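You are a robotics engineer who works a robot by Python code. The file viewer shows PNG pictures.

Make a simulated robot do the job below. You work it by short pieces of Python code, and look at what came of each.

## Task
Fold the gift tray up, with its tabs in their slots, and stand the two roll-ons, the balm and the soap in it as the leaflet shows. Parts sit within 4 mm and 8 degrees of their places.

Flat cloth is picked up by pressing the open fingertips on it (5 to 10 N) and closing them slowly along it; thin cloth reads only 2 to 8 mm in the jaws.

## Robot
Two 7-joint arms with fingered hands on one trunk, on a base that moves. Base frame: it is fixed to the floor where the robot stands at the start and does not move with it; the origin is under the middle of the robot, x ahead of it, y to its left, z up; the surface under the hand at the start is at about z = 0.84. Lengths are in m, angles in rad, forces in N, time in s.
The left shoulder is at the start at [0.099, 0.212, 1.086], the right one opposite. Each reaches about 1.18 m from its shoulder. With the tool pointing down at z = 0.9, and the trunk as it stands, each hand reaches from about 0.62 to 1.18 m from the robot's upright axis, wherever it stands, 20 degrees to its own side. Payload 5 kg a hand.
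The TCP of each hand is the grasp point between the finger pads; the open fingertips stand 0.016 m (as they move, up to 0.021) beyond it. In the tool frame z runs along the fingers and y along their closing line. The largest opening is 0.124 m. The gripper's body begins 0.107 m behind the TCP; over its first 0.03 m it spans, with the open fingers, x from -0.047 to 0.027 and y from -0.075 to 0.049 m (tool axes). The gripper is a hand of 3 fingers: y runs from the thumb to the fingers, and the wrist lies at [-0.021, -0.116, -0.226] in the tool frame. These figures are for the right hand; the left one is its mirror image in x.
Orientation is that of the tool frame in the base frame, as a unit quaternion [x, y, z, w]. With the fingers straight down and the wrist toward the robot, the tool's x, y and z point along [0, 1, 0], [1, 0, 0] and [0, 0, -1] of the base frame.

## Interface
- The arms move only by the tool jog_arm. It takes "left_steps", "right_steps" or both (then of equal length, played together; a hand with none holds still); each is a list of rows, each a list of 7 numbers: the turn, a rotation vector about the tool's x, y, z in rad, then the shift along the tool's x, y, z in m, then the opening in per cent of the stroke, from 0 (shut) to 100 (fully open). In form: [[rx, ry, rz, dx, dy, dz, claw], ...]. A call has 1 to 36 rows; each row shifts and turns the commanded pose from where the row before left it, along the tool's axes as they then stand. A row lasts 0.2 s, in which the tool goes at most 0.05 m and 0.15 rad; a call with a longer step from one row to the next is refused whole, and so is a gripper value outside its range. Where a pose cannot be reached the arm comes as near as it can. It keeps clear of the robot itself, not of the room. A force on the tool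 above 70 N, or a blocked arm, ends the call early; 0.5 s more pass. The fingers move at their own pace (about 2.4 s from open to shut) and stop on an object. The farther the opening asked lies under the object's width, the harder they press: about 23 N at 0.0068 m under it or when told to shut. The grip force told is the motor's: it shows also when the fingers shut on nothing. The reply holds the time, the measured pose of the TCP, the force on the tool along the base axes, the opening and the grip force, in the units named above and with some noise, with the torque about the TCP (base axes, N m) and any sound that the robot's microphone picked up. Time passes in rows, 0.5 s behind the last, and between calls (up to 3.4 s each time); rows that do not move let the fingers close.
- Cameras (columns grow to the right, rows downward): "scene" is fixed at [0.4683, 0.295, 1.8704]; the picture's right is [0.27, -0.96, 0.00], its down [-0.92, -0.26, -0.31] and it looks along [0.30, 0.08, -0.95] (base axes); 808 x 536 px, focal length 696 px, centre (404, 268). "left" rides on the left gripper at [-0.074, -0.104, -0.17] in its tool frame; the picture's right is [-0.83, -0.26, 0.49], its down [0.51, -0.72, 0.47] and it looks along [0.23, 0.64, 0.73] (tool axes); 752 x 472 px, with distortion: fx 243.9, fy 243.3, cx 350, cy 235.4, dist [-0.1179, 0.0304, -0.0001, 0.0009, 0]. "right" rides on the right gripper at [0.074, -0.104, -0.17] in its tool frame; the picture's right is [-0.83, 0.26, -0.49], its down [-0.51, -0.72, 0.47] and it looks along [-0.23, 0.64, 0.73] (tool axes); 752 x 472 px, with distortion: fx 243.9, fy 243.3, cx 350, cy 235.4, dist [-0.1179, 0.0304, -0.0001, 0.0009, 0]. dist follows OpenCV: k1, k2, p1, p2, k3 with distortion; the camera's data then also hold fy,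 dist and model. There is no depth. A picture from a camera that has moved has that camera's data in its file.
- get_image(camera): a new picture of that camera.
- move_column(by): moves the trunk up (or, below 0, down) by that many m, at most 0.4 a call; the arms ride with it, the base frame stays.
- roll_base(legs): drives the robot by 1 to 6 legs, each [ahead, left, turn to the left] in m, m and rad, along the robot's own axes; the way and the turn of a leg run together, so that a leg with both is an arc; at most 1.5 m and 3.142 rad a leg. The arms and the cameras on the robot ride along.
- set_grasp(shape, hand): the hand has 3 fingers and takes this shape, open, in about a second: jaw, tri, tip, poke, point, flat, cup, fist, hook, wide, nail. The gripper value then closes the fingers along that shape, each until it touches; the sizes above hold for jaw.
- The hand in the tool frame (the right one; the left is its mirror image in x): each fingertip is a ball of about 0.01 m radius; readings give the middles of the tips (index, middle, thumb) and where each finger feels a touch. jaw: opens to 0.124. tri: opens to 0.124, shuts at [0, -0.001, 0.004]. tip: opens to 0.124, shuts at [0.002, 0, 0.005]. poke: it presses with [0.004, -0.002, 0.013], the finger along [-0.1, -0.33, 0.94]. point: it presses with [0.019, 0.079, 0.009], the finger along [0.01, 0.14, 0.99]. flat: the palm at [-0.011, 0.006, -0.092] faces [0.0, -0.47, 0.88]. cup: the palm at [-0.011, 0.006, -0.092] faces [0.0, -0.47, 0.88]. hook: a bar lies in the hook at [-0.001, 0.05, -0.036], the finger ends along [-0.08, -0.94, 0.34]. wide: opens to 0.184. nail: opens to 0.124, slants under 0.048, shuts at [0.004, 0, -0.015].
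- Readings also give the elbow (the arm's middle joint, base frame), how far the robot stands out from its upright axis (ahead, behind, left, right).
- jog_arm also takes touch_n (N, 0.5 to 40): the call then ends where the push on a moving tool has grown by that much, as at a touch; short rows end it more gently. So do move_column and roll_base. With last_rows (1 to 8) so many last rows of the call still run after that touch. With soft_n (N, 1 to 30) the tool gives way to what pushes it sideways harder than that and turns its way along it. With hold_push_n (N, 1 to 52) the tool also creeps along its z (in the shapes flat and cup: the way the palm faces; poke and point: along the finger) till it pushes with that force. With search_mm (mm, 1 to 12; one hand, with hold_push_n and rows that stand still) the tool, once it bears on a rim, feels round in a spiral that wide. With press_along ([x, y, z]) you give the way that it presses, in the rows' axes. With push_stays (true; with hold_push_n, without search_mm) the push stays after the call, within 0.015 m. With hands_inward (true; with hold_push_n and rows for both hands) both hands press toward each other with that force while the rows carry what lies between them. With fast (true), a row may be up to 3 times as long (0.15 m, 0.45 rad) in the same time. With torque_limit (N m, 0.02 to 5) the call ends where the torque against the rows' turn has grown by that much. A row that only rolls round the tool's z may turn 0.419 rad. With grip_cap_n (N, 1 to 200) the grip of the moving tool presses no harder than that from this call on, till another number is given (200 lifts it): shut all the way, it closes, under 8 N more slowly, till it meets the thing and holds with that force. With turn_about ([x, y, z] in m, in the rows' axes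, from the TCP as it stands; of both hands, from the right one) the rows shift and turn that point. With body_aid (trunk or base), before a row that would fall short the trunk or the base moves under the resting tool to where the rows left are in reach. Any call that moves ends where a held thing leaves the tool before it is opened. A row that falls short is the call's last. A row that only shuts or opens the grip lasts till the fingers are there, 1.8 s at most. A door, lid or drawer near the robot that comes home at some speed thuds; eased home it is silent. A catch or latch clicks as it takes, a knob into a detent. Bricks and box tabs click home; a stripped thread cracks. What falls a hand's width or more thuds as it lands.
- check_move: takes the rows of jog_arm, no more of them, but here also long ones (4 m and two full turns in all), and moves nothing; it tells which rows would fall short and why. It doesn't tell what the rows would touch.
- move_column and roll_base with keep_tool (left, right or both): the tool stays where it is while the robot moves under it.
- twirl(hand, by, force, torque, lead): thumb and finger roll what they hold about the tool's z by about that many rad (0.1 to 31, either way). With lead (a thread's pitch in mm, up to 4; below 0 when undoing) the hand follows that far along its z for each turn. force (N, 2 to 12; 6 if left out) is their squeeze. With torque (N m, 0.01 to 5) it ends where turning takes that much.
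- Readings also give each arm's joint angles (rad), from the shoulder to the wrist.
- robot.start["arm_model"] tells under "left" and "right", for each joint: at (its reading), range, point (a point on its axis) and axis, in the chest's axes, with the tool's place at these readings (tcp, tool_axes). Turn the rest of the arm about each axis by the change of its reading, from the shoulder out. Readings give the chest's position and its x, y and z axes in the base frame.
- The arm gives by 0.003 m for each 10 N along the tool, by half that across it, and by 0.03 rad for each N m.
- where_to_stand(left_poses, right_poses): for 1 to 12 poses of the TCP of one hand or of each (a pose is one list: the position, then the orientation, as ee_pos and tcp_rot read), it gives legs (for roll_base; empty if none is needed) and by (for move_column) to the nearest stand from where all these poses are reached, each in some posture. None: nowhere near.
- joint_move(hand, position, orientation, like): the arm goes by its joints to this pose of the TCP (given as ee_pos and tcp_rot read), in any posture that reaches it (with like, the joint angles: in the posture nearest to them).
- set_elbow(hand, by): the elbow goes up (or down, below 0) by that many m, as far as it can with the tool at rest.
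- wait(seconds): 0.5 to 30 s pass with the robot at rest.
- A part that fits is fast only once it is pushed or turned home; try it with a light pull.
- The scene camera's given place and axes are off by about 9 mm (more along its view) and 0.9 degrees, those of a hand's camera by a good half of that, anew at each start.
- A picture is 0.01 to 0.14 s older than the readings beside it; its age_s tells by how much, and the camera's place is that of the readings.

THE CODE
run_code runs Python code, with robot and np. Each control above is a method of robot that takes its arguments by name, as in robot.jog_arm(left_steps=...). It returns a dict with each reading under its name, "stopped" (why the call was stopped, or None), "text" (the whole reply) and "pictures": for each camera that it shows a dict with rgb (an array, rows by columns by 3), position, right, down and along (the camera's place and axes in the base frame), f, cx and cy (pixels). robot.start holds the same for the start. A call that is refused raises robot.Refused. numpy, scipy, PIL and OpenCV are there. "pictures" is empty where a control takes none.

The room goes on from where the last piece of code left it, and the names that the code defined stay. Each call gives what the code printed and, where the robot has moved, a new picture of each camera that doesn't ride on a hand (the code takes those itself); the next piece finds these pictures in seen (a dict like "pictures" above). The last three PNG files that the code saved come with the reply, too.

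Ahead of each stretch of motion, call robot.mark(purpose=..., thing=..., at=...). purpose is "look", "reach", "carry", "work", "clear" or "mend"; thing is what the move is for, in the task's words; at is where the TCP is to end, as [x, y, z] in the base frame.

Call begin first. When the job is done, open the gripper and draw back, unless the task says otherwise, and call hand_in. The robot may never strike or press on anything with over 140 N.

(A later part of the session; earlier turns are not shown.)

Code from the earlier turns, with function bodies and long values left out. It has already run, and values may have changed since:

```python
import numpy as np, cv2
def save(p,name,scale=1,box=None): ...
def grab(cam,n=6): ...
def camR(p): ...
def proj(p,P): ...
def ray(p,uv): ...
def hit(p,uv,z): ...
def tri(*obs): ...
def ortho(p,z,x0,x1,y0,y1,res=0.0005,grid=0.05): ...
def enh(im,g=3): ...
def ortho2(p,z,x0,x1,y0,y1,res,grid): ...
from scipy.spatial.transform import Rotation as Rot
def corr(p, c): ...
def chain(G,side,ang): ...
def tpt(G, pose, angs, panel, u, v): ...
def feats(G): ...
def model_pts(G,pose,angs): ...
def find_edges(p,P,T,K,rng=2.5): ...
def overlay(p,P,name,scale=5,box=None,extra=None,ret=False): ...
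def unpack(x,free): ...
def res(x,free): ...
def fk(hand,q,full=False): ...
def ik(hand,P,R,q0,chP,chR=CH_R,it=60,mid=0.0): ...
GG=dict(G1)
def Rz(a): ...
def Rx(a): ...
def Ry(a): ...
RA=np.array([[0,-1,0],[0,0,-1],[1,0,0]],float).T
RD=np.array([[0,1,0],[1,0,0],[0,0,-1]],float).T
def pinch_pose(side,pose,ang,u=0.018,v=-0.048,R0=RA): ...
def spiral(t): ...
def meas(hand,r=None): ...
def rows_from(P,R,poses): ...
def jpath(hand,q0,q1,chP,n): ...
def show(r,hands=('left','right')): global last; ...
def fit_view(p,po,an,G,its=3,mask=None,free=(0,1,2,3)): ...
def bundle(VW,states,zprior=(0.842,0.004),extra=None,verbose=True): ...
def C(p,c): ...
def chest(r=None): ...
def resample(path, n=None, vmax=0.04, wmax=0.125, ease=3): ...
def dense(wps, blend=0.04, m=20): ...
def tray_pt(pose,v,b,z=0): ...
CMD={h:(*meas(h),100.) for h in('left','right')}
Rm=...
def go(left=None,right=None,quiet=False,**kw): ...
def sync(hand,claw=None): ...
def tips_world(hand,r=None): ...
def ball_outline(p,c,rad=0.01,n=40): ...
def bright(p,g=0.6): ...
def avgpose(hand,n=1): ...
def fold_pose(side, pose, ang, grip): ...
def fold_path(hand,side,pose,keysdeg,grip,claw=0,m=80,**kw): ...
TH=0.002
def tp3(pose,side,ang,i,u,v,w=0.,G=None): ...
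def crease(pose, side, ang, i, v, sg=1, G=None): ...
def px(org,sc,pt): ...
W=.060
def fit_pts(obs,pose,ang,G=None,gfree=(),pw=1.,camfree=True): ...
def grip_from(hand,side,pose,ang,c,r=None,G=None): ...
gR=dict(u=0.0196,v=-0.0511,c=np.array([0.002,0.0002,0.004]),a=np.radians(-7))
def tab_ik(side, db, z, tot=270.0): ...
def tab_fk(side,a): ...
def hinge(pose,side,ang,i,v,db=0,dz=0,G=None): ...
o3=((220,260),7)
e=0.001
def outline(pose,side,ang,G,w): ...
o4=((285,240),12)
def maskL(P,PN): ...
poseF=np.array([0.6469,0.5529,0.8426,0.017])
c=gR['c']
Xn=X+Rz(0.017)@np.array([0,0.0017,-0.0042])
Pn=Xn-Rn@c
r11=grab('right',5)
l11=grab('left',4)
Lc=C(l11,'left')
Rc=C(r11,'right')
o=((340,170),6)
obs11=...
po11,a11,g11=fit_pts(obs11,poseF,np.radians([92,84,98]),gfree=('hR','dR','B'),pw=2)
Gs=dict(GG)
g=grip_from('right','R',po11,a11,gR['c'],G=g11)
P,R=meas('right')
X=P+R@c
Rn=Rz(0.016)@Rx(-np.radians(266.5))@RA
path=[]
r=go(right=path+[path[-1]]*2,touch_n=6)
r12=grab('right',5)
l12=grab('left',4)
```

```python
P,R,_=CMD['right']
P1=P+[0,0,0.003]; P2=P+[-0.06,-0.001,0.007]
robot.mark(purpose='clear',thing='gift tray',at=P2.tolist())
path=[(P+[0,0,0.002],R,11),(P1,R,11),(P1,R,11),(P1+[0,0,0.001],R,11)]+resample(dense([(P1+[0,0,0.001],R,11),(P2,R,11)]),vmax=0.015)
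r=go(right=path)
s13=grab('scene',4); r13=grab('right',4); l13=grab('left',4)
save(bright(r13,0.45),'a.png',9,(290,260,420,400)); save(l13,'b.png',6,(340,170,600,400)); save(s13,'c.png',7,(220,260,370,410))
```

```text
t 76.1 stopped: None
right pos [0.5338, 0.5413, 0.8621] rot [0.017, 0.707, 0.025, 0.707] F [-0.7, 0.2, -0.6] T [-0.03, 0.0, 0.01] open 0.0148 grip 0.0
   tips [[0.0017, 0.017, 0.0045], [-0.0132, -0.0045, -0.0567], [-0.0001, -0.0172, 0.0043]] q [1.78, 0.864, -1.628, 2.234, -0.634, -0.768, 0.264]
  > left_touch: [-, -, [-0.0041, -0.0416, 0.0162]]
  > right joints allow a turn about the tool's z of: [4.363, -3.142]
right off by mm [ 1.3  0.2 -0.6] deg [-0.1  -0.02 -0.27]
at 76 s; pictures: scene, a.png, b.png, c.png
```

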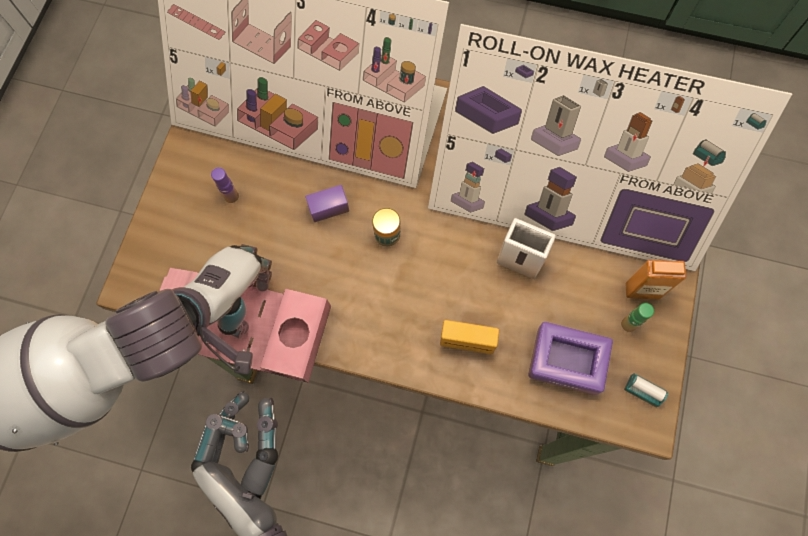

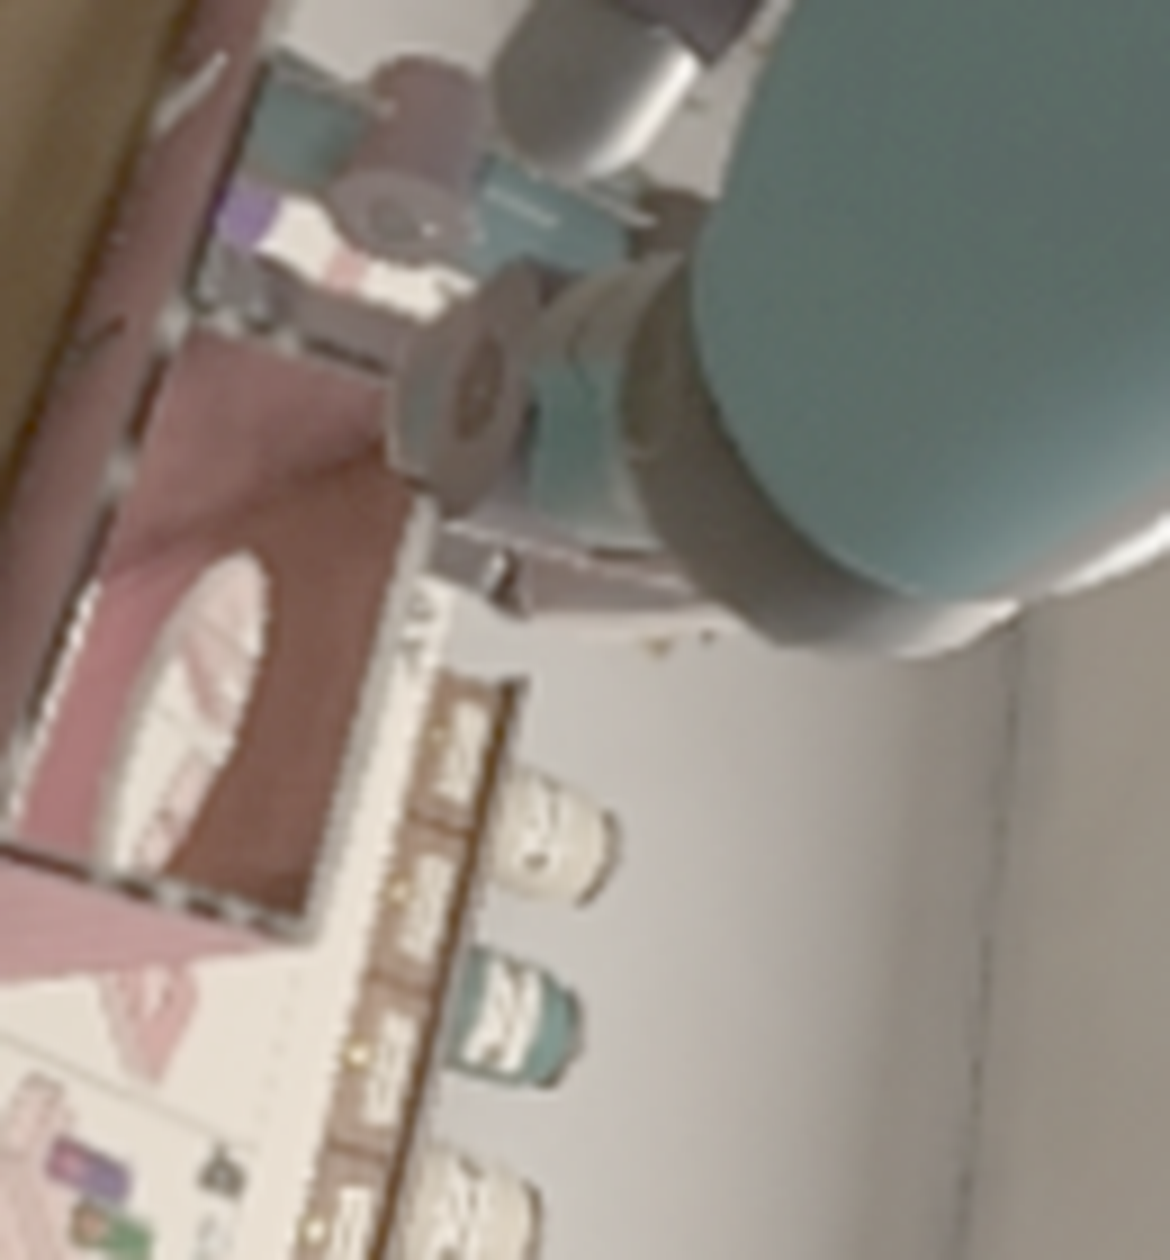

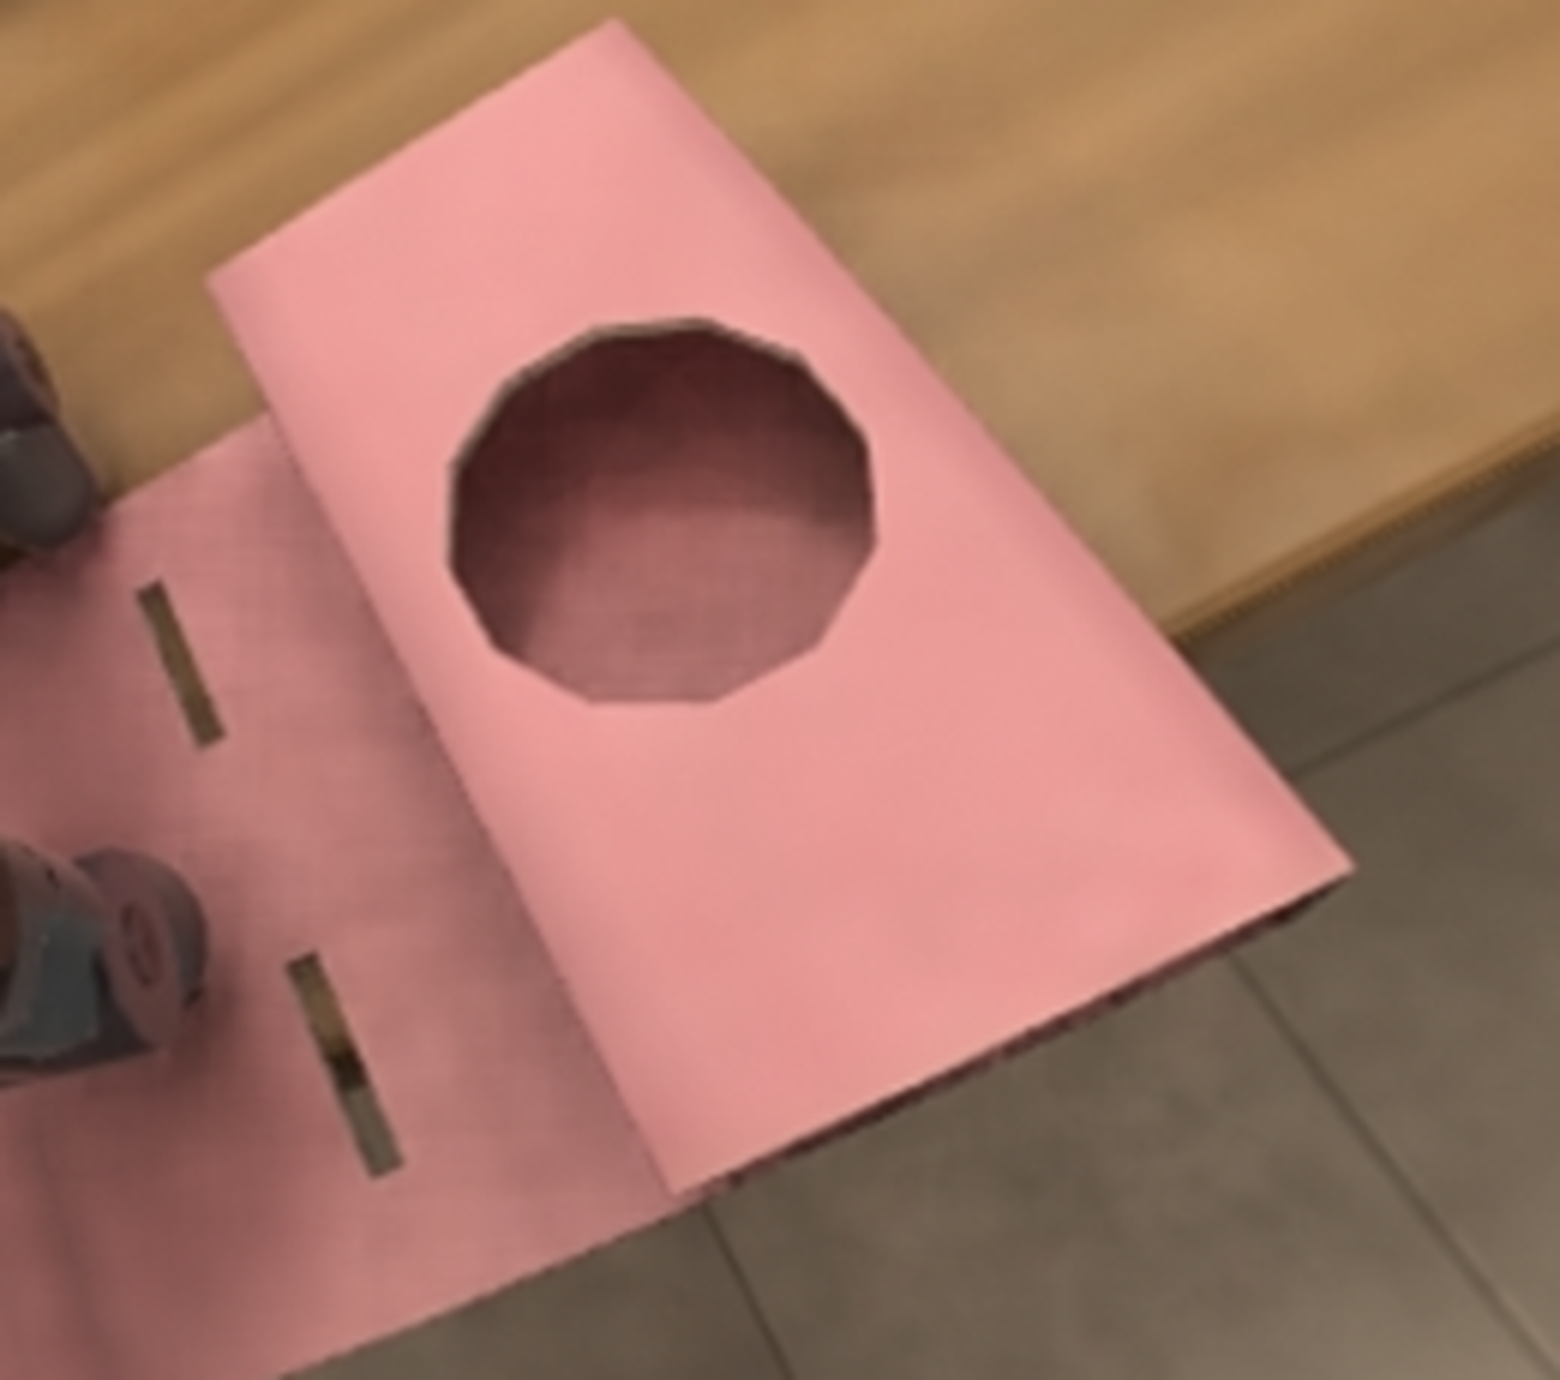

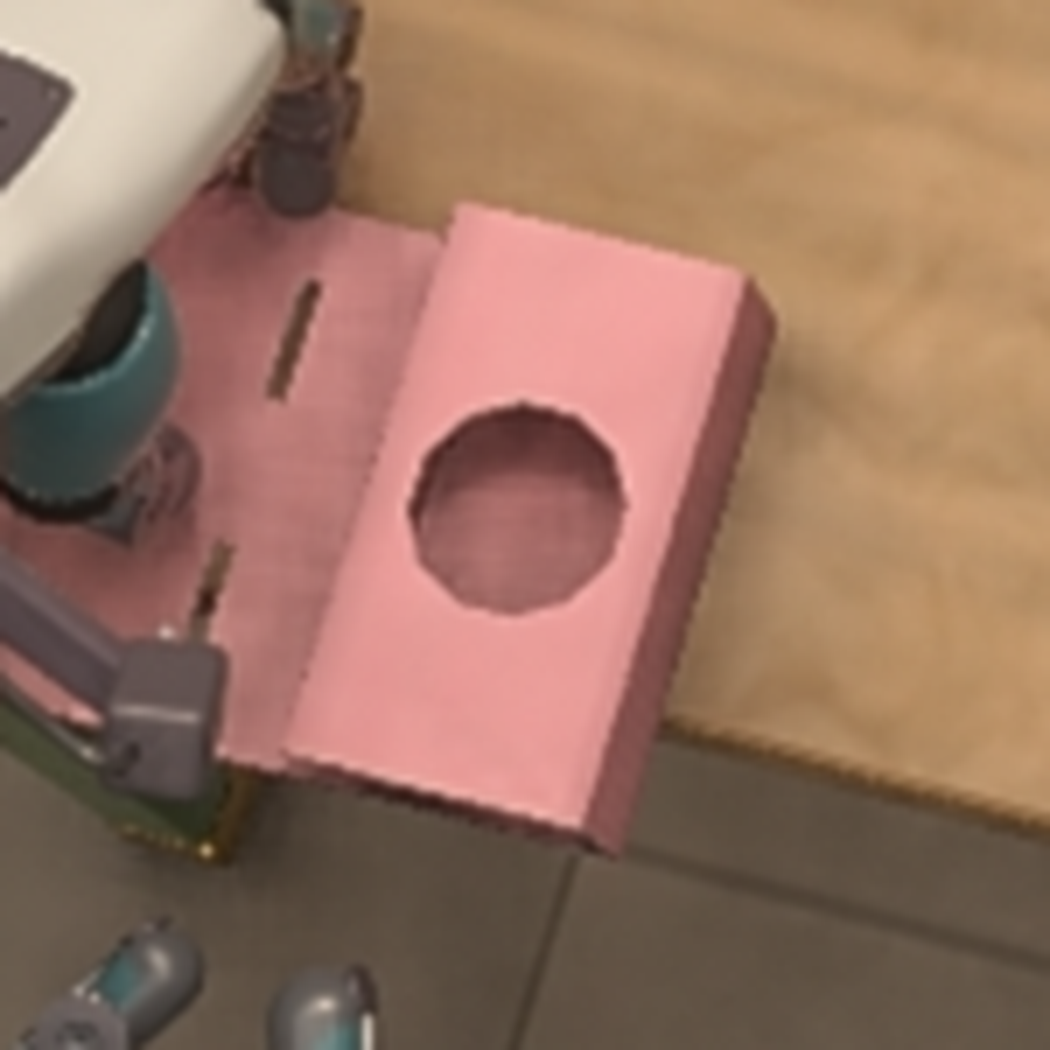

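```python
save(bright(r13,0.45),'a.png',10,(255,250,365,385))
Lc=C(l13,'left');Rc=C(r13,'right');Sc=C(s13,'scene')
o=((340,170),6); o5=((290,260),9)
obs13=[(Lc,px(*o,(205,279)),lambda p,a,G:hinge(p,'R',a,2,W,e,0.0005,G)),
(Lc,px(*o,(674,1197)),lambda p,a,G:hinge(p,'R',a,2,-W,e,0.0005,G)),
(Lc,px(*o,(616,15)),lambda p,a,G:hinge(p,'R',a,1,W,-e*.7,e*.7,G)),
(Lc,px(*o,(1357,867)),lambda p,a,G:hinge(p,'R',a,1,-W,-e,e*.4,G)),
(Lc,px(*o,(149,587)),lambda p,a,G:tp3(p,'R',a,-1,G['sL'],.044,TH/2,G)),
(Lc,px(*o,(388,1172)),lambda p,a,G:tp3(p,'R',a,-1,G['sL'],-.044,TH/2,G)),
(Lc,px(*o,(301,959)),lambda p,a,G:tp3(p,'R',a,-1,G['sL'],-.016,TH/2,G)),
(Sc,px(*o3,(459,202)),lambda p,a,G:hinge(p,'R',a,2,W,e,0.0005,G)),
(Sc,px(*o3,(282,749)),lambda p,a,G:hinge(p,'R',a,2,-W,e,0.0005,G)),
(Sc,px(*o3,(747,274)),lambda p,a,G:hinge(p,'R',a,1,W,-e*.7,e*.7,G)),
(Sc,px(*o3,(582,828)),lambda p,a,G:hinge(p,'R',a,1,-W,-e*.7,e*.7,G)),
(Sc,px(*o3,(779,316)),lambda p,a,G:hinge(p,'R',a,0,W,-e,0,G)),
(Sc,px(*o3,(622,855)),lambda p,a,G:hinge(p,'R',a,0,-W,-e,0,G)),
(Sc,px(*o3,(314,282)),lambda p,a,G:tp3(p,'R',a,-1,G['sL'],.044,TH/2,G)),
(Sc,px(*o3,(276,399)),lambda p,a,G:tp3(p,'R',a,-1,G['sL'],.016,TH/2,G)),
(Rc,px(*o5,(308,930)),lambda p,a,G:hinge(p,'R',a,1,-W,0,0,G)),
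(Rc,px(*o5,(195,317)),lambda p,a,G:tp3(p,'R',a,2,G['fR'],-W+.003,0,G)),
(Rc,px(*o5,(222,55)),lambda p,a,G:tp3(p,'R',a,-1,G['sL'],-.044,-TH/2,G)),
]
po13,a13,g13=fit_pts(obs13,poseF,np.radians([94,87,94]),gfree=('hR','dR','B'),pw=2)
Gs=dict(GG); GG.update(g13); print('tab db,z',tab_fk('R',np.degrees(a13))); GG.update(Gs)
overlay(bright(Rc,0.45),outline(po13,'R',a13,g13,0),'b.png',10,(255,250,365,385))
```

```text
pose [0.6474 0.5528 0.8424 0.018 ] ang [94.  85.1 97.1] sum 276.2 {'hR': np.float64(35.3), 'dR': np.float64(61.5), 'B': np.float64(71.2)}
[[-0.4, -0.3], [0.0, -0.1], [0.1, 0.4], [0.3, -0.1], [-0.4, -0.1], [0.2, 0.5], [-0.2, -0.1], [-0.0, -0.4], [0.1, 0.2], [0.2, -0.5], [0.0, -0.2], [0.1, 0.5], [-0.3, 0.5], [0.0, -0.5], [-0.2, 0.2], [0.4, -0.5], [-0.5, -0.1], [0.2, 1.3]]
tab db,z [-1.8 -0.5]
at 76 s; pictures: a.png, b.png
```

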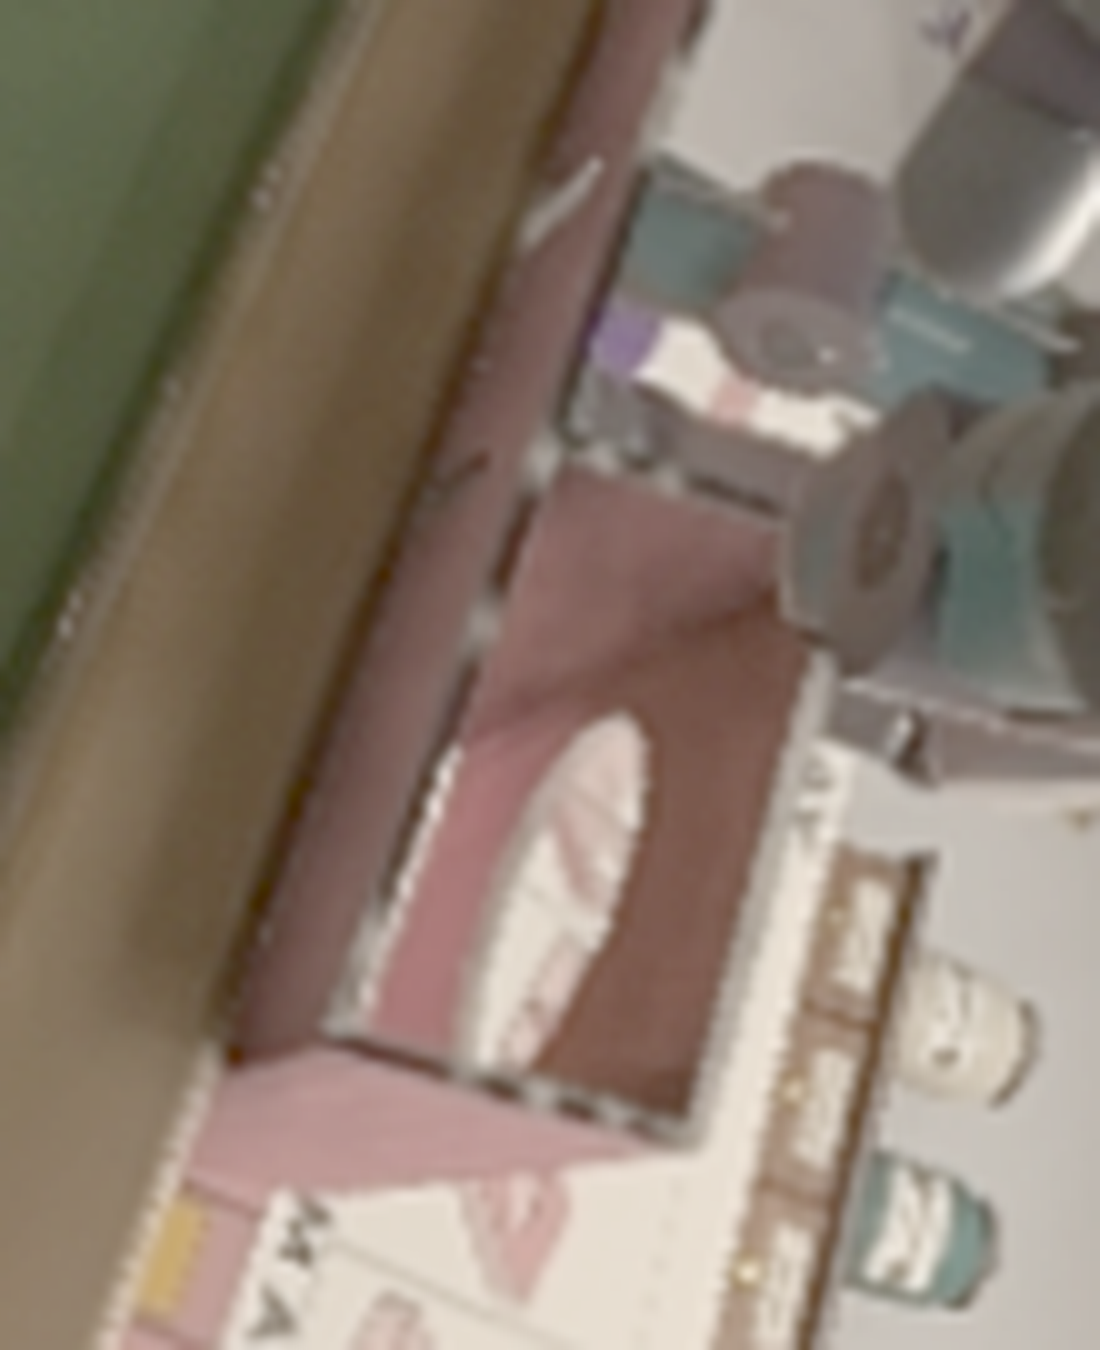

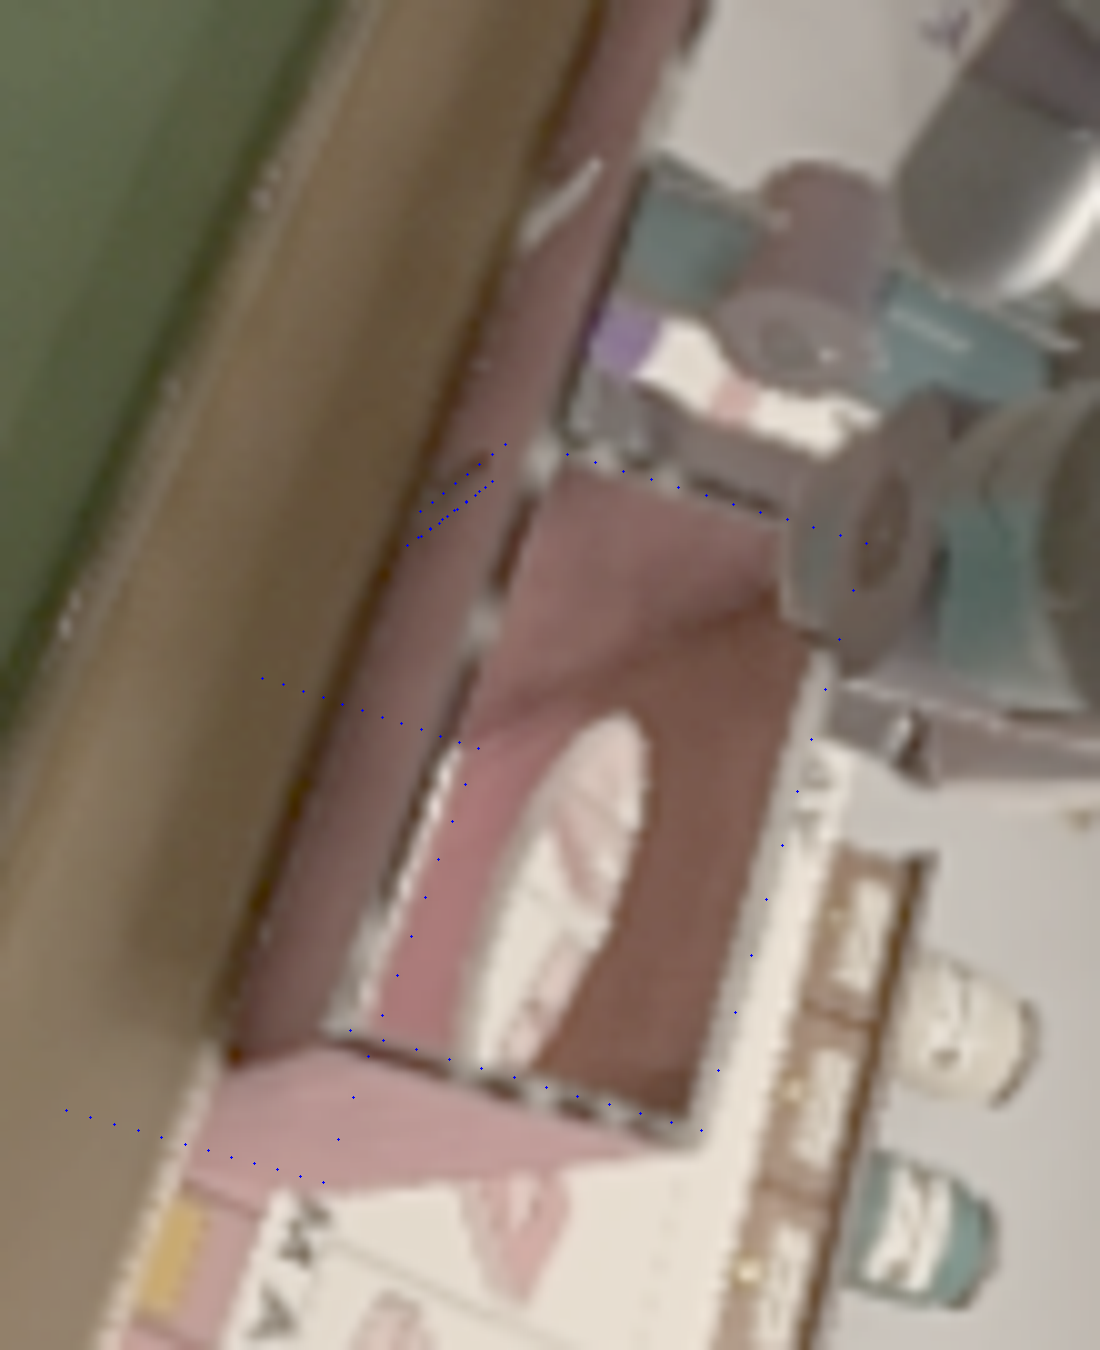

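```python
poseF=np.array([0.6473,0.5527,0.8427,0.017])
Rs=Rz(0.017)@Rx(-np.radians(253.7))@RA
Xs=tray_pt(poseF,-0.051,-0.0410,0.017); Ps=Xs-Rs@np.array([0.0008,-0.0005,0.0045])
sync('right'); 
robot.mark(purpose='mend',thing='gift tray',at=Ps.tolist())
path=resample(dense([CMD['right'],(Ps+[-0.04,0,0],Rs,63),(Ps,Rs,63)],blend=0.012),vmax=0.009)
path=[(P,R,63) for P,R,_ in path]
print(len(path))
r=go(right=path+[(Ps,Rs,50)]*4)
l14=grab('left',3); r14=grab('right',3)
def cmp(pa,pb,box,sc,name):
    a=pa['rgb'][box[1]:box[3],box[0]:box[2]].astype(float); b=pb['rgb'][box[1]:box[3],box[0]:box[2]].astype(float)
    save(np.stack([a[...,0],b[...,0],b[...,0]],-1).astype(np.uint8),name,sc)
save(l14,'a.png',6,(340,170,600,400)); save(bright(r14,0.45),'b.png',6,(260,200,440,400))
```

```text
11
t 80.6 stopped: None
right pos [0.5922, 0.5125, 0.8614] rot [0.096, 0.7, 0.103, 0.7] F [0.5, 0.6, 0.4] T [-0.04, -0.01, -0.06] open 0.0641 grip 7.8
   tips [[-0.0003, 0.0424, 0.0051], [-0.0136, -0.0033, -0.0697], [0.0004, -0.0437, 0.004]] q [1.649, 0.873, -1.475, 2.077, -0.922, -0.646, 0.663]
  > left_mean force: [0.74, 0.68, 13.4]
  > left_touch: [-, [0.0168, 0.0311, 0.0127], [-0.0045, -0.0408, 0.0167]]
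  > right_mean force: [0.56, 0.1, 0.33]
  > right_touch: [[-0.0027, 0.0343, 0.0051], -, [0.0017, -0.0343, 0.0044]]
  > right joints allow a turn about the tool's z of: [4.189, -3.491]
right off by mm [-0.3  1.5  0.8] deg [-0.12 -0.08 -0.41]
at 81 s; pictures: scene, a.png, b.png
```

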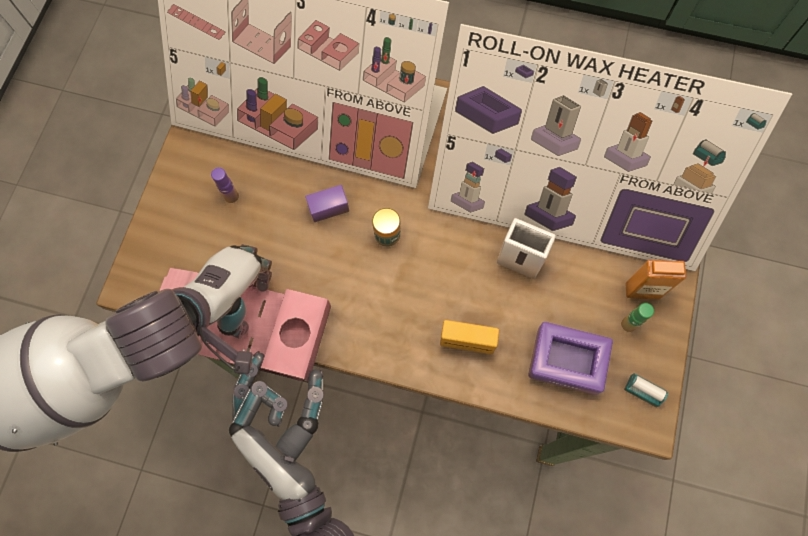

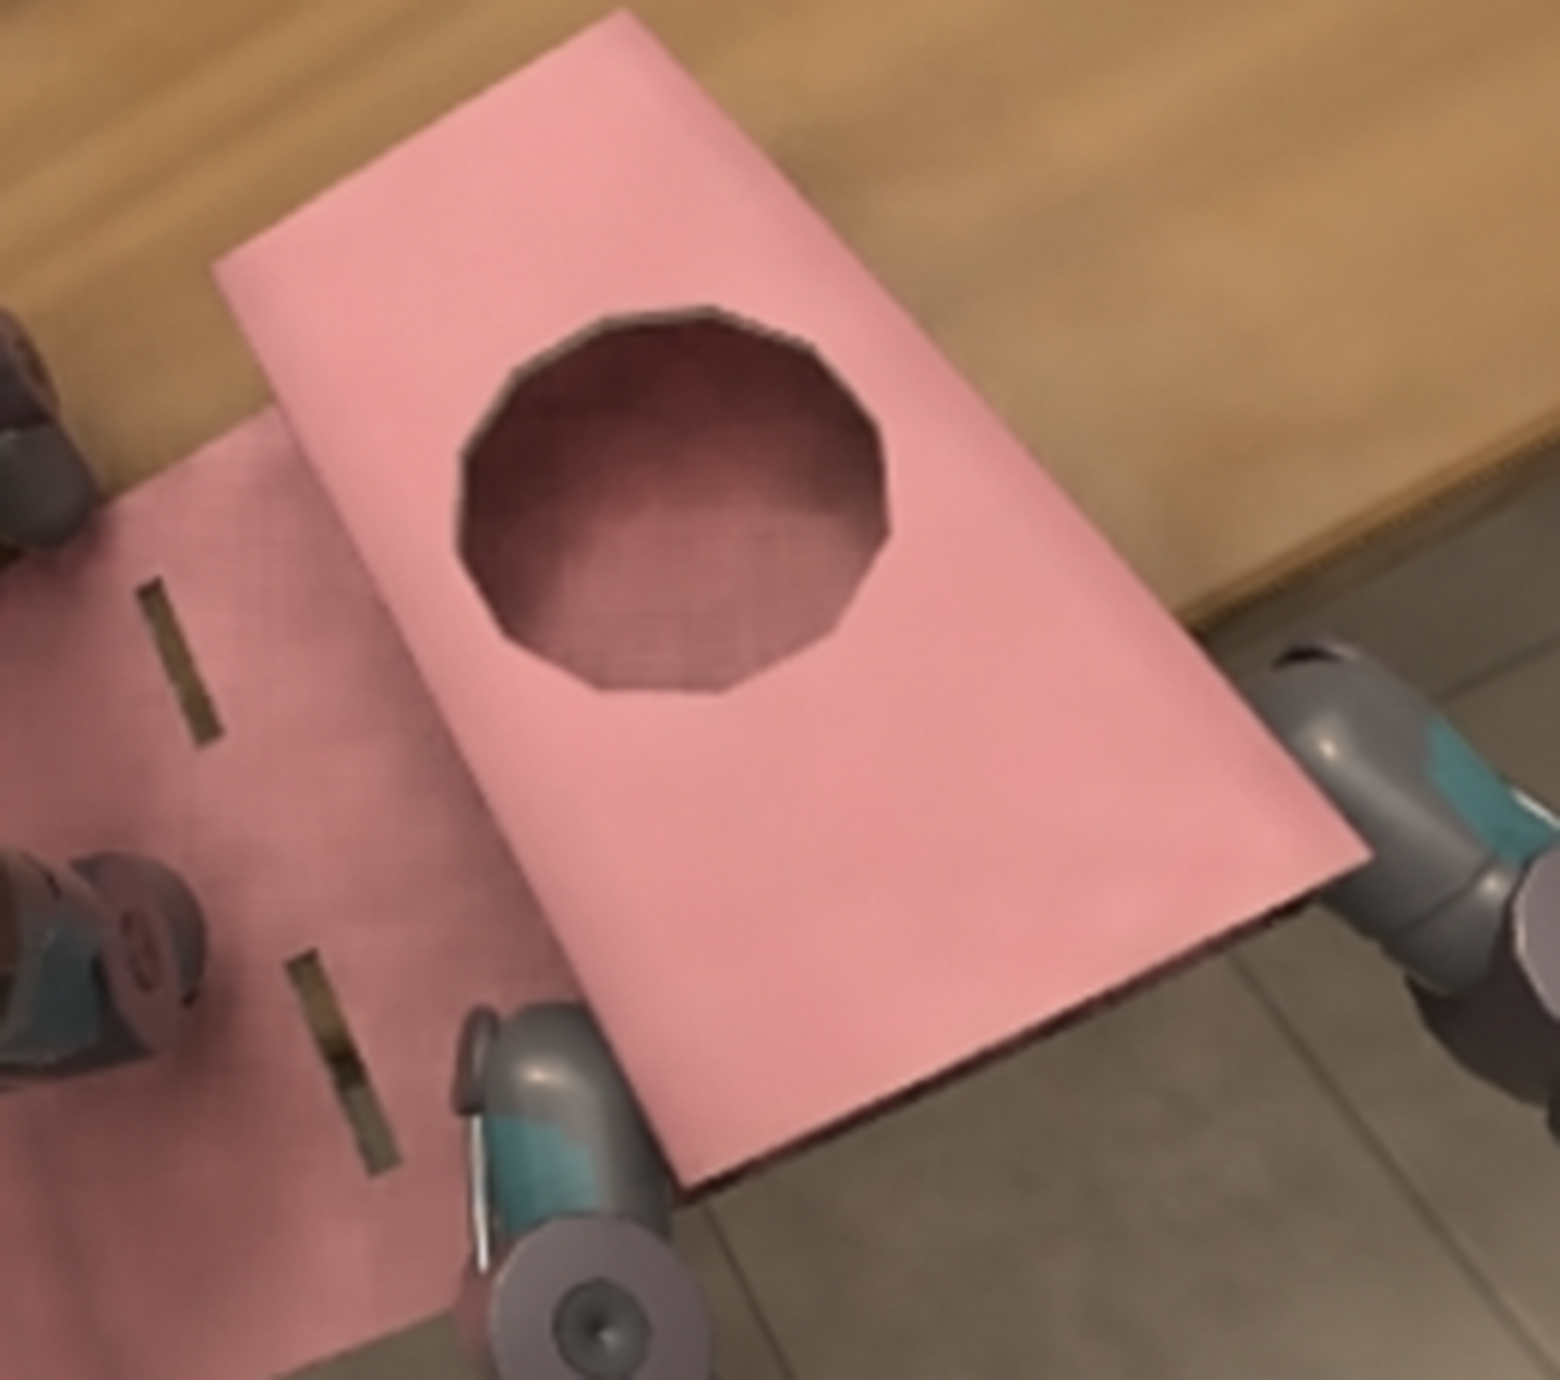

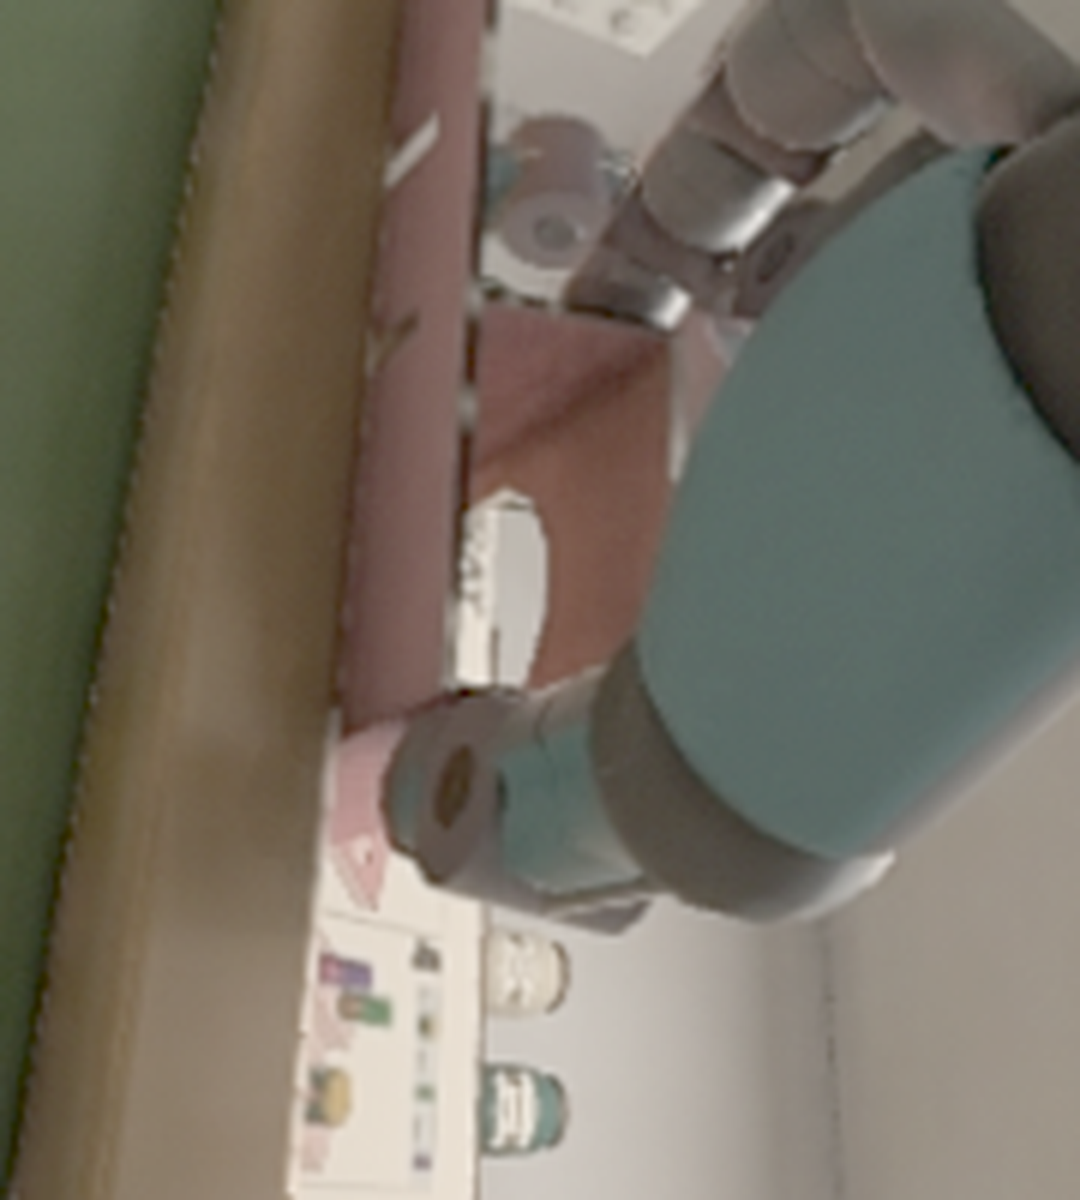

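```python
def subcorner(p,uv,win=4):
    g=(p['rgb'].astype(np.float32)@np.float32([.3,.2,.5])); c=np.float32([[uv]])
    cv2.cornerSubPix(g,c,(win,win),(-1,-1),(3,50,0.01)); return c[0,0]
def deck_fit(l,pts,pose):
    Lc=C(l,'left'); o=((340,170),6)
    fn=[lambda p,a,G:hinge(p,'R',a,2,W,e,0.0005,G),lambda p,a,G:hinge(p,'R',a,2,-W,e,0.0005,G),lambda p,a,G:hinge(p,'R',a,1,W,-e*.7,e*.7,G),lambda p,a,G:hinge(p,'R',a,1,-W,-e,e*.4,G),
        lambda p,a,G:tp3(p,'R',a,-1,G['sL'],.044,TH/2,G),lambda p,a,G:tp3(p,'R',a,-1,G['sL'],-.044,TH/2,G),lambda p,a,G:tp3(p,'R',a,-1,G['sL'],-.016,TH/2,G)]
    po,a,g=fit_pts([(Lc,px(*o,q),f) for q,f in zip(pts,fn)],pose,np.radians([93,86,93]),G=g13,pw=2)
    p,d=chain(g13,'R',a)[2]; print('crease 3 at b,z',(p*1000).round(1))
deck_fit(l13,[(205,279),(674,1197),(616,15),(1357,867),(149,587),(388,1172),(301,959)],poseF)
deck_fit(l14,[(210,266),(687,1189),(625,5),(1376,856),(149,585),(385,1170),(300,956)],poseF)
deck_fit(l11,[(197,260),(677,1193),(620,10),(1366,859),(149,587),(387,1172),(301,958)],poseF)
save(bright(r14,0.45),'a.png',16,(305,210,365,280))
```

```text
pose [0.6479 0.5527 0.8426 0.0164] ang [94.6 85.6 93. ] sum 273.2 {}
[[-0.1, 0.2], [-0.1, 0.0], [0.0, 0.2], [0.3, -0.0], [-0.3, -0.5], [0.2, 0.4], [-0.2, -0.3]]
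crease 3 at b,z [-6.8 35. ]
pose [0.6471 0.5525 0.8426 0.0147] ang [92.3 87.1 93. ] sum 272.4 {}
[[-0.1, 0.2], [-0.4, -0.0], [0.1, 0.0], [0.3, -0.2], [-0.4, -0.5], [0.4, 0.5], [-0.2, -0.1]]
crease 3 at b,z [-8.3 36. ]
pose [0.647  0.5527 0.8426 0.0153] ang [93.4 83.1 93. ] sum 269.5 {}
[[-0.1, 0.1], [-0.4, -0.2], [-0.0, 0.2], [0.4, -0.1], [-0.3, -0.5], [0.3, 0.4], [-0.2, -0.2]]
crease 3 at b,z [-7.7 39. ]
at 81 s; pictures: a.png
```

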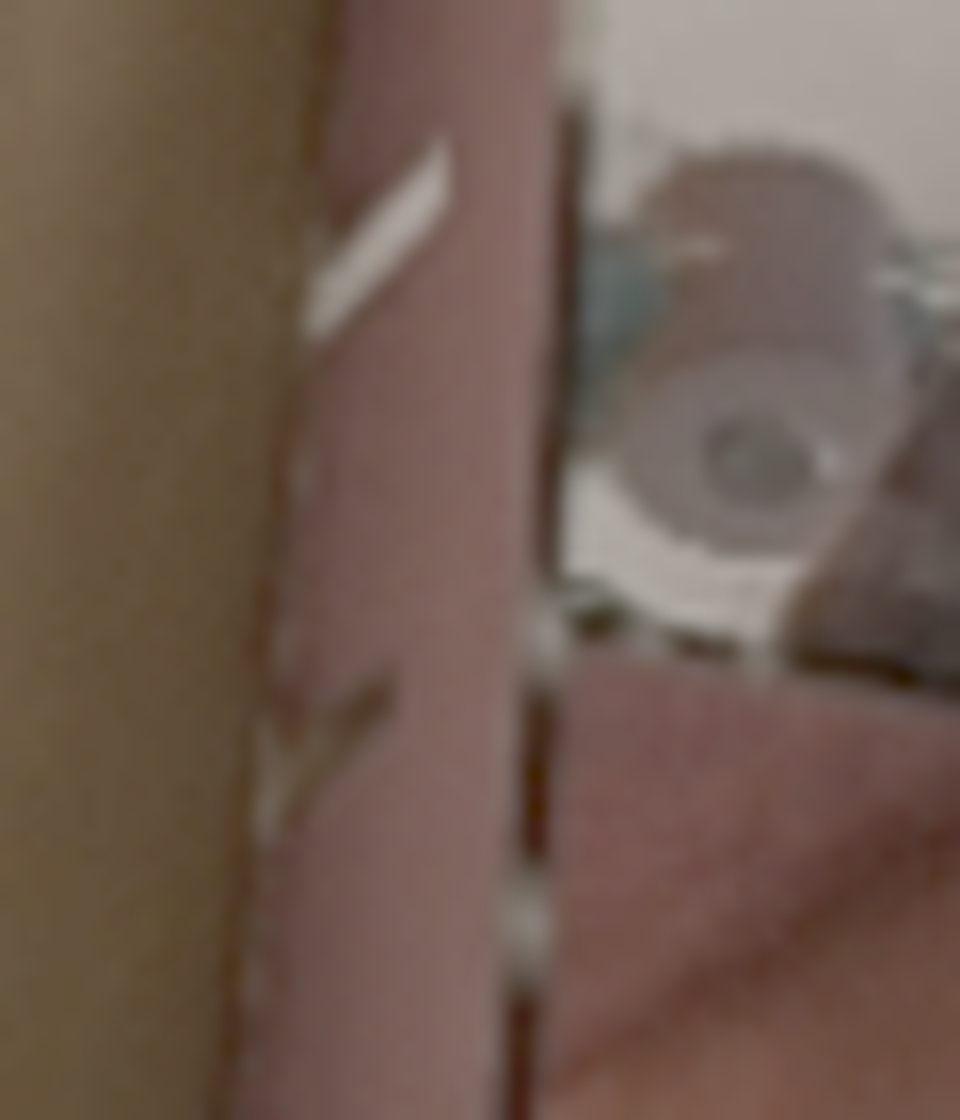

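```python
def spheres(hand,P,R,claw):
    o=0.0103+0.000612*claw; m=1 if hand=='right' else -1
    S=[(0.002,o,0.005,.012),(0,-o,0.004,.013),(0,o*.8+.018,-.02,.013),(0,-o*.8-.02,-.018,.015),(-.005,o*.6+.03,-.045,.024),(0,-o*.5-.035,-.045,.018),
       (-.005,.04,-.085,.03),(0,-.055,-.085,.025),(-.005,-.02,-.12,.04),(-.021,-.083,-.182,.05),(-.021,-.116,-.226,.06),(.074,-.104,-.17,.025),(.04,-.1,-.18,.02)]
    S=np.array(S); S[:,0]*=m; return S[:,:3]@R.T+P,S[:,3]
def box_d(X,lo,hi): return np.linalg.norm(np.maximum(0,np.maximum(np.array(lo)-X,X-np.array(hi))),axis=1)
BOX={'table':([0.618,-0.05,0.76],[1.1,0.83,0.842]),'tubeR':([0.587,0.48,0.842],[0.708,0.546,0.879]),'blank':([0.585,0.48,0.842],[0.708,0.745,0.844])}
def clear(pl,pr,boxes=None):
    boxes=boxes or BOX; out={}
    n=max(len(pl),len(pr)); hh=[]
    for i in range(n):
        a,ra=spheres('left',*pl[min(i,len(pl)-1)]); b,rb=spheres('right',*pr[min(i,len(pr)-1)])
        hh.append((np.linalg.norm(a[:,None]-b[None],axis=2)-ra[:,None]-rb[None]).min())
        for h,X,rr in(('L',a,ra),('R',b,rb)):
            out.setdefault(h,[]).append(min((box_d(X,*bx)-rr).min() for bx in boxes.values()))
    print('hands',(np.array(hh)*1000).round().astype(int).tolist())
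    for h in out: print(h,(np.array(out[h])*1000).round().astype(int).tolist())
poseF=np.array([0.6472,0.5526,0.8427,0.016])
PL,RL=meas('left'); PL=PL-[0,0,0.004]; CMD['left']=(PL,RL,40)
PR,RR=meas('right'); CMD['right']=(PR,RR,50)
PpL,RpL=pinch_pose('L',poseF,[0,0,0],0.0170,-0.0490); PpreL=PpL+[-0.06,0,0.001]; print(PpL)
RmL=np.diag([1,-1,1.])@Rm@np.diag([-1,1,1.])
pl=dense([CMD['left'],(PL+[0.001,0,0.05],RL,40),(np.array([0.555,0.70,0.98]),RmL,40),(PpreL,RpL,40)],blend=0.04)
RhR=Rz(0.016)@RD; PhR=tray_pt(poseF,0.0135,-0.027,0.0365+0.016+0.012)
pr=dense([CMD['right'],(PR+[-0.003,0,0],RR,63),(PR+[-0.05,0,0.002],RR,63)],blend=0)
pr_s=[(PR,RR,63)]*2+resample(dense([(PR,RR,63),(PR+[-0.055,0,0.003],RR,63),(np.array([0.56,0.50,0.96]),RR@Rot.from_rotvec(0.6*Rot.from_matrix(RR.T@RhR).as_rotvec()).as_matrix(),50),(PhR+[0,0,0.035],RhR,40),(PhR,RhR,40)],blend=0.03),n=34)
pl_s=resample(pl,n=32); pl_s+=[pl_s[-1]]*(len(pr_s)-len(pl_s))
print(len(resample(pl)),len(pr_s))
clear(pl_s,pr_s)
rl=rows_from(*CMD['left'][:2],pl_s); rr=rows_from(*CMD['right'][:2],pr_s)
print([np.linalg.norm(np.array(x)[:,s],axis=1).max().round(3) for x in(rl,rr) for s in(slice(0,3),slice(3,6))])
print(robot.check_move(left_steps=rl,right_steps=rr)['text'])
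foldL=[(*pinch_pose('L',poseF,spiral(t)),0) for t in np.linspace(0,1.0,15)]
print(robot.check_move(left_steps=rows_from(*CMD['left'][:2],resample(pl,n=16)+foldL))['text'])
```

```text
[0.59052543 0.71931458 0.8427    ]
29 36
hands [22, 32, 40, 50, 62, 63, 63, 64, 61, 58, 57, 57, 60, 65, 70, 77, 83, 88, 95, 103, 112, 119, 109, 104, 103, 106, 114, 125, 139, 155, 171, 187, 195, 192, 188, 186]
L [3, 26, 43, 51, 57, 62, 67, 72, 76, 80, 85, 89, 93, 95, 95, 93, 89, 84, 77, 68, 59, 51, 43, 36, 31, 29, 29, 31, 36, 41, 45, 48, 48, 48, 48, 48]
R [1, 1, 1, 5, 21, 25, 26, 26, 27, 29, 32, 35, 39, 43, 45, 48, 51, 53, 56, 58, 59, 60, 60, 59, 56, 53, 50, 47, 46, 46, 46, 45, 43, 32, 18, 11]
[np.float64(0.108), np.float64(0.023), np.float64(0.066), np.float64(0.02)]
every row is in reach
left fingertips at the last pose, as now bent (base frame): [[0.535, 0.729, 0.805], [0.536, 0.705, 0.804], [0.533, 0.721, 0.875]]
right fingertips at the last pose, as now bent (base frame): [[0.703, 0.526, 0.902], [0.658, 0.512, 0.977], [0.618, 0.524, 0.903]]
every row is in reach
left fingertips at the last pose, as now bent (base frame): [[0.599, 0.547, 0.848], [0.599, 0.546, 0.872], [0.596, 0.617, 0.856]]
at 81 s; pictures: scene
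```

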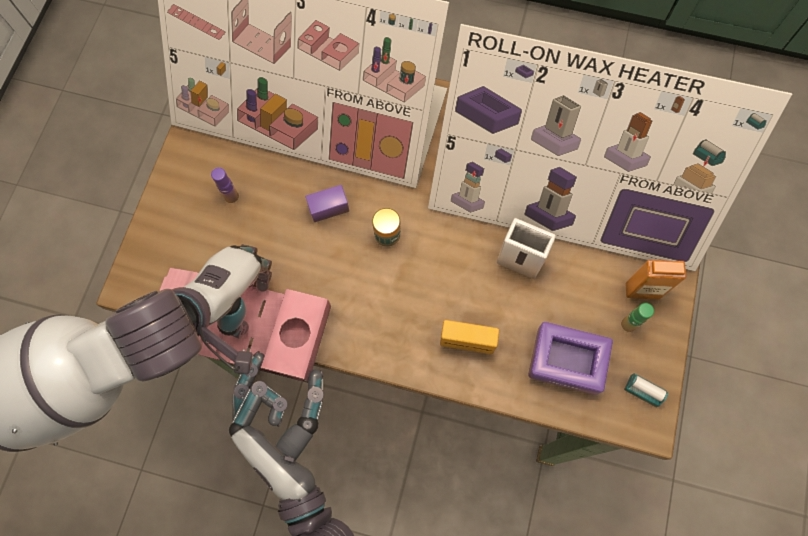

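```python
pl_s=[CMD['left']]*4+resample(pl,n=32)
clear(pl_s,pr_s)
robot.mark(purpose='reach',thing='gift tray',at=PpreL.tolist())
r=go(left=pl_s,right=pr_s)
r=show(robot.set_grasp(shape='tip',hand='left'),['left'])
CMD['left']=(CMD['left'][0],CMD['left'][1],100)
s15=grab('scene',4); r15=grab('right',4); l15=grab('left',4)
save(r15,'a.png',2); save(l15,'b.png',2)
```

```text
hands [20, 20, 25, 35, 53, 60, 60, 58, 57, 56, 51, 47, 46, 48, 53, 59, 66, 73, 79, 86, 94, 103, 112, 118, 110, 107, 110, 117, 129, 142, 155, 169, 181, 185, 186, 186]
L [-9, -9, -9, -9, 3, 26, 43, 51, 57, 62, 67, 72, 76, 80, 85, 89, 93, 95, 95, 93, 89, 84, 77, 68, 59, 51, 43, 36, 31, 29, 29, 31, 36, 41, 45, 48]
R [1, 1, 1, 5, 21, 25, 26, 26, 27, 29, 32, 35, 39, 43, 45, 48, 51, 53, 56, 58, 59, 60, 60, 59, 56, 53, 50, 47, 46, 46, 46, 45, 43, 32, 18, 11]
t 89.7 stopped: None
left pos [0.5286, 0.7208, 0.8384] rot [-0.502, 0.497, -0.497, 0.504] F [0.7, 1.1, 0.4] T [-0.01, -0.01, 0.03] open 0.0485 grip 0.1
   tips [[-0.0079, 0.0338, 0.0047], [0.016, 0.0341, 0.0055], [0.0003, -0.034, 0.0043]] q [0.782, -0.237, -0.045, 2.325, -0.209, -1.541, 3.016]
right pos [0.6615, 0.5238, 0.9069] rot [0.699, 0.715, 0.002, 0.0] F [0.0, -0.3, 0.2] T [0.0, 0.0, 0.0] open 0.0496 grip 0.0
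   tips [[-0.0005, 0.0338, 0.0046], [-0.0129, -0.0041, -0.0571], [0.0009, -0.0361, 0.0028]] q [1.845, 0.438, -0.976, 1.682, 0.712, -1.648, 0.908]
  > left joints allow a turn about the tool's z of: [6.283, -0.175]
  > right joints allow a turn about the tool's z of: [2.443, -3.491]
left off by mm [-1.9  1.5 -5.3] deg [ 0.12 -0.11 -0.23]
right off by mm [ 0.4 -2.  -0.3] deg [ 0.16 -0.16  0.38]
t 90.6 stopped: None
left pos [0.5286, 0.7208, 0.8384] rot [-0.503, 0.497, -0.496, 0.504] F [0.4, -0.1, 0.4] T [-0.01, 0.03, 0.0] open 0.1182 grip 0.2
   tips [[-0.0012, 0.0706, 0.0028], [0.0129, -0.0038, -0.0522], [0.0001, -0.0722, 0.0014]] q [0.782, -0.237, -0.045, 2.325, -0.209, -1.541, 3.016]
at 97 s; pictures: scene, a.png, b.png
```

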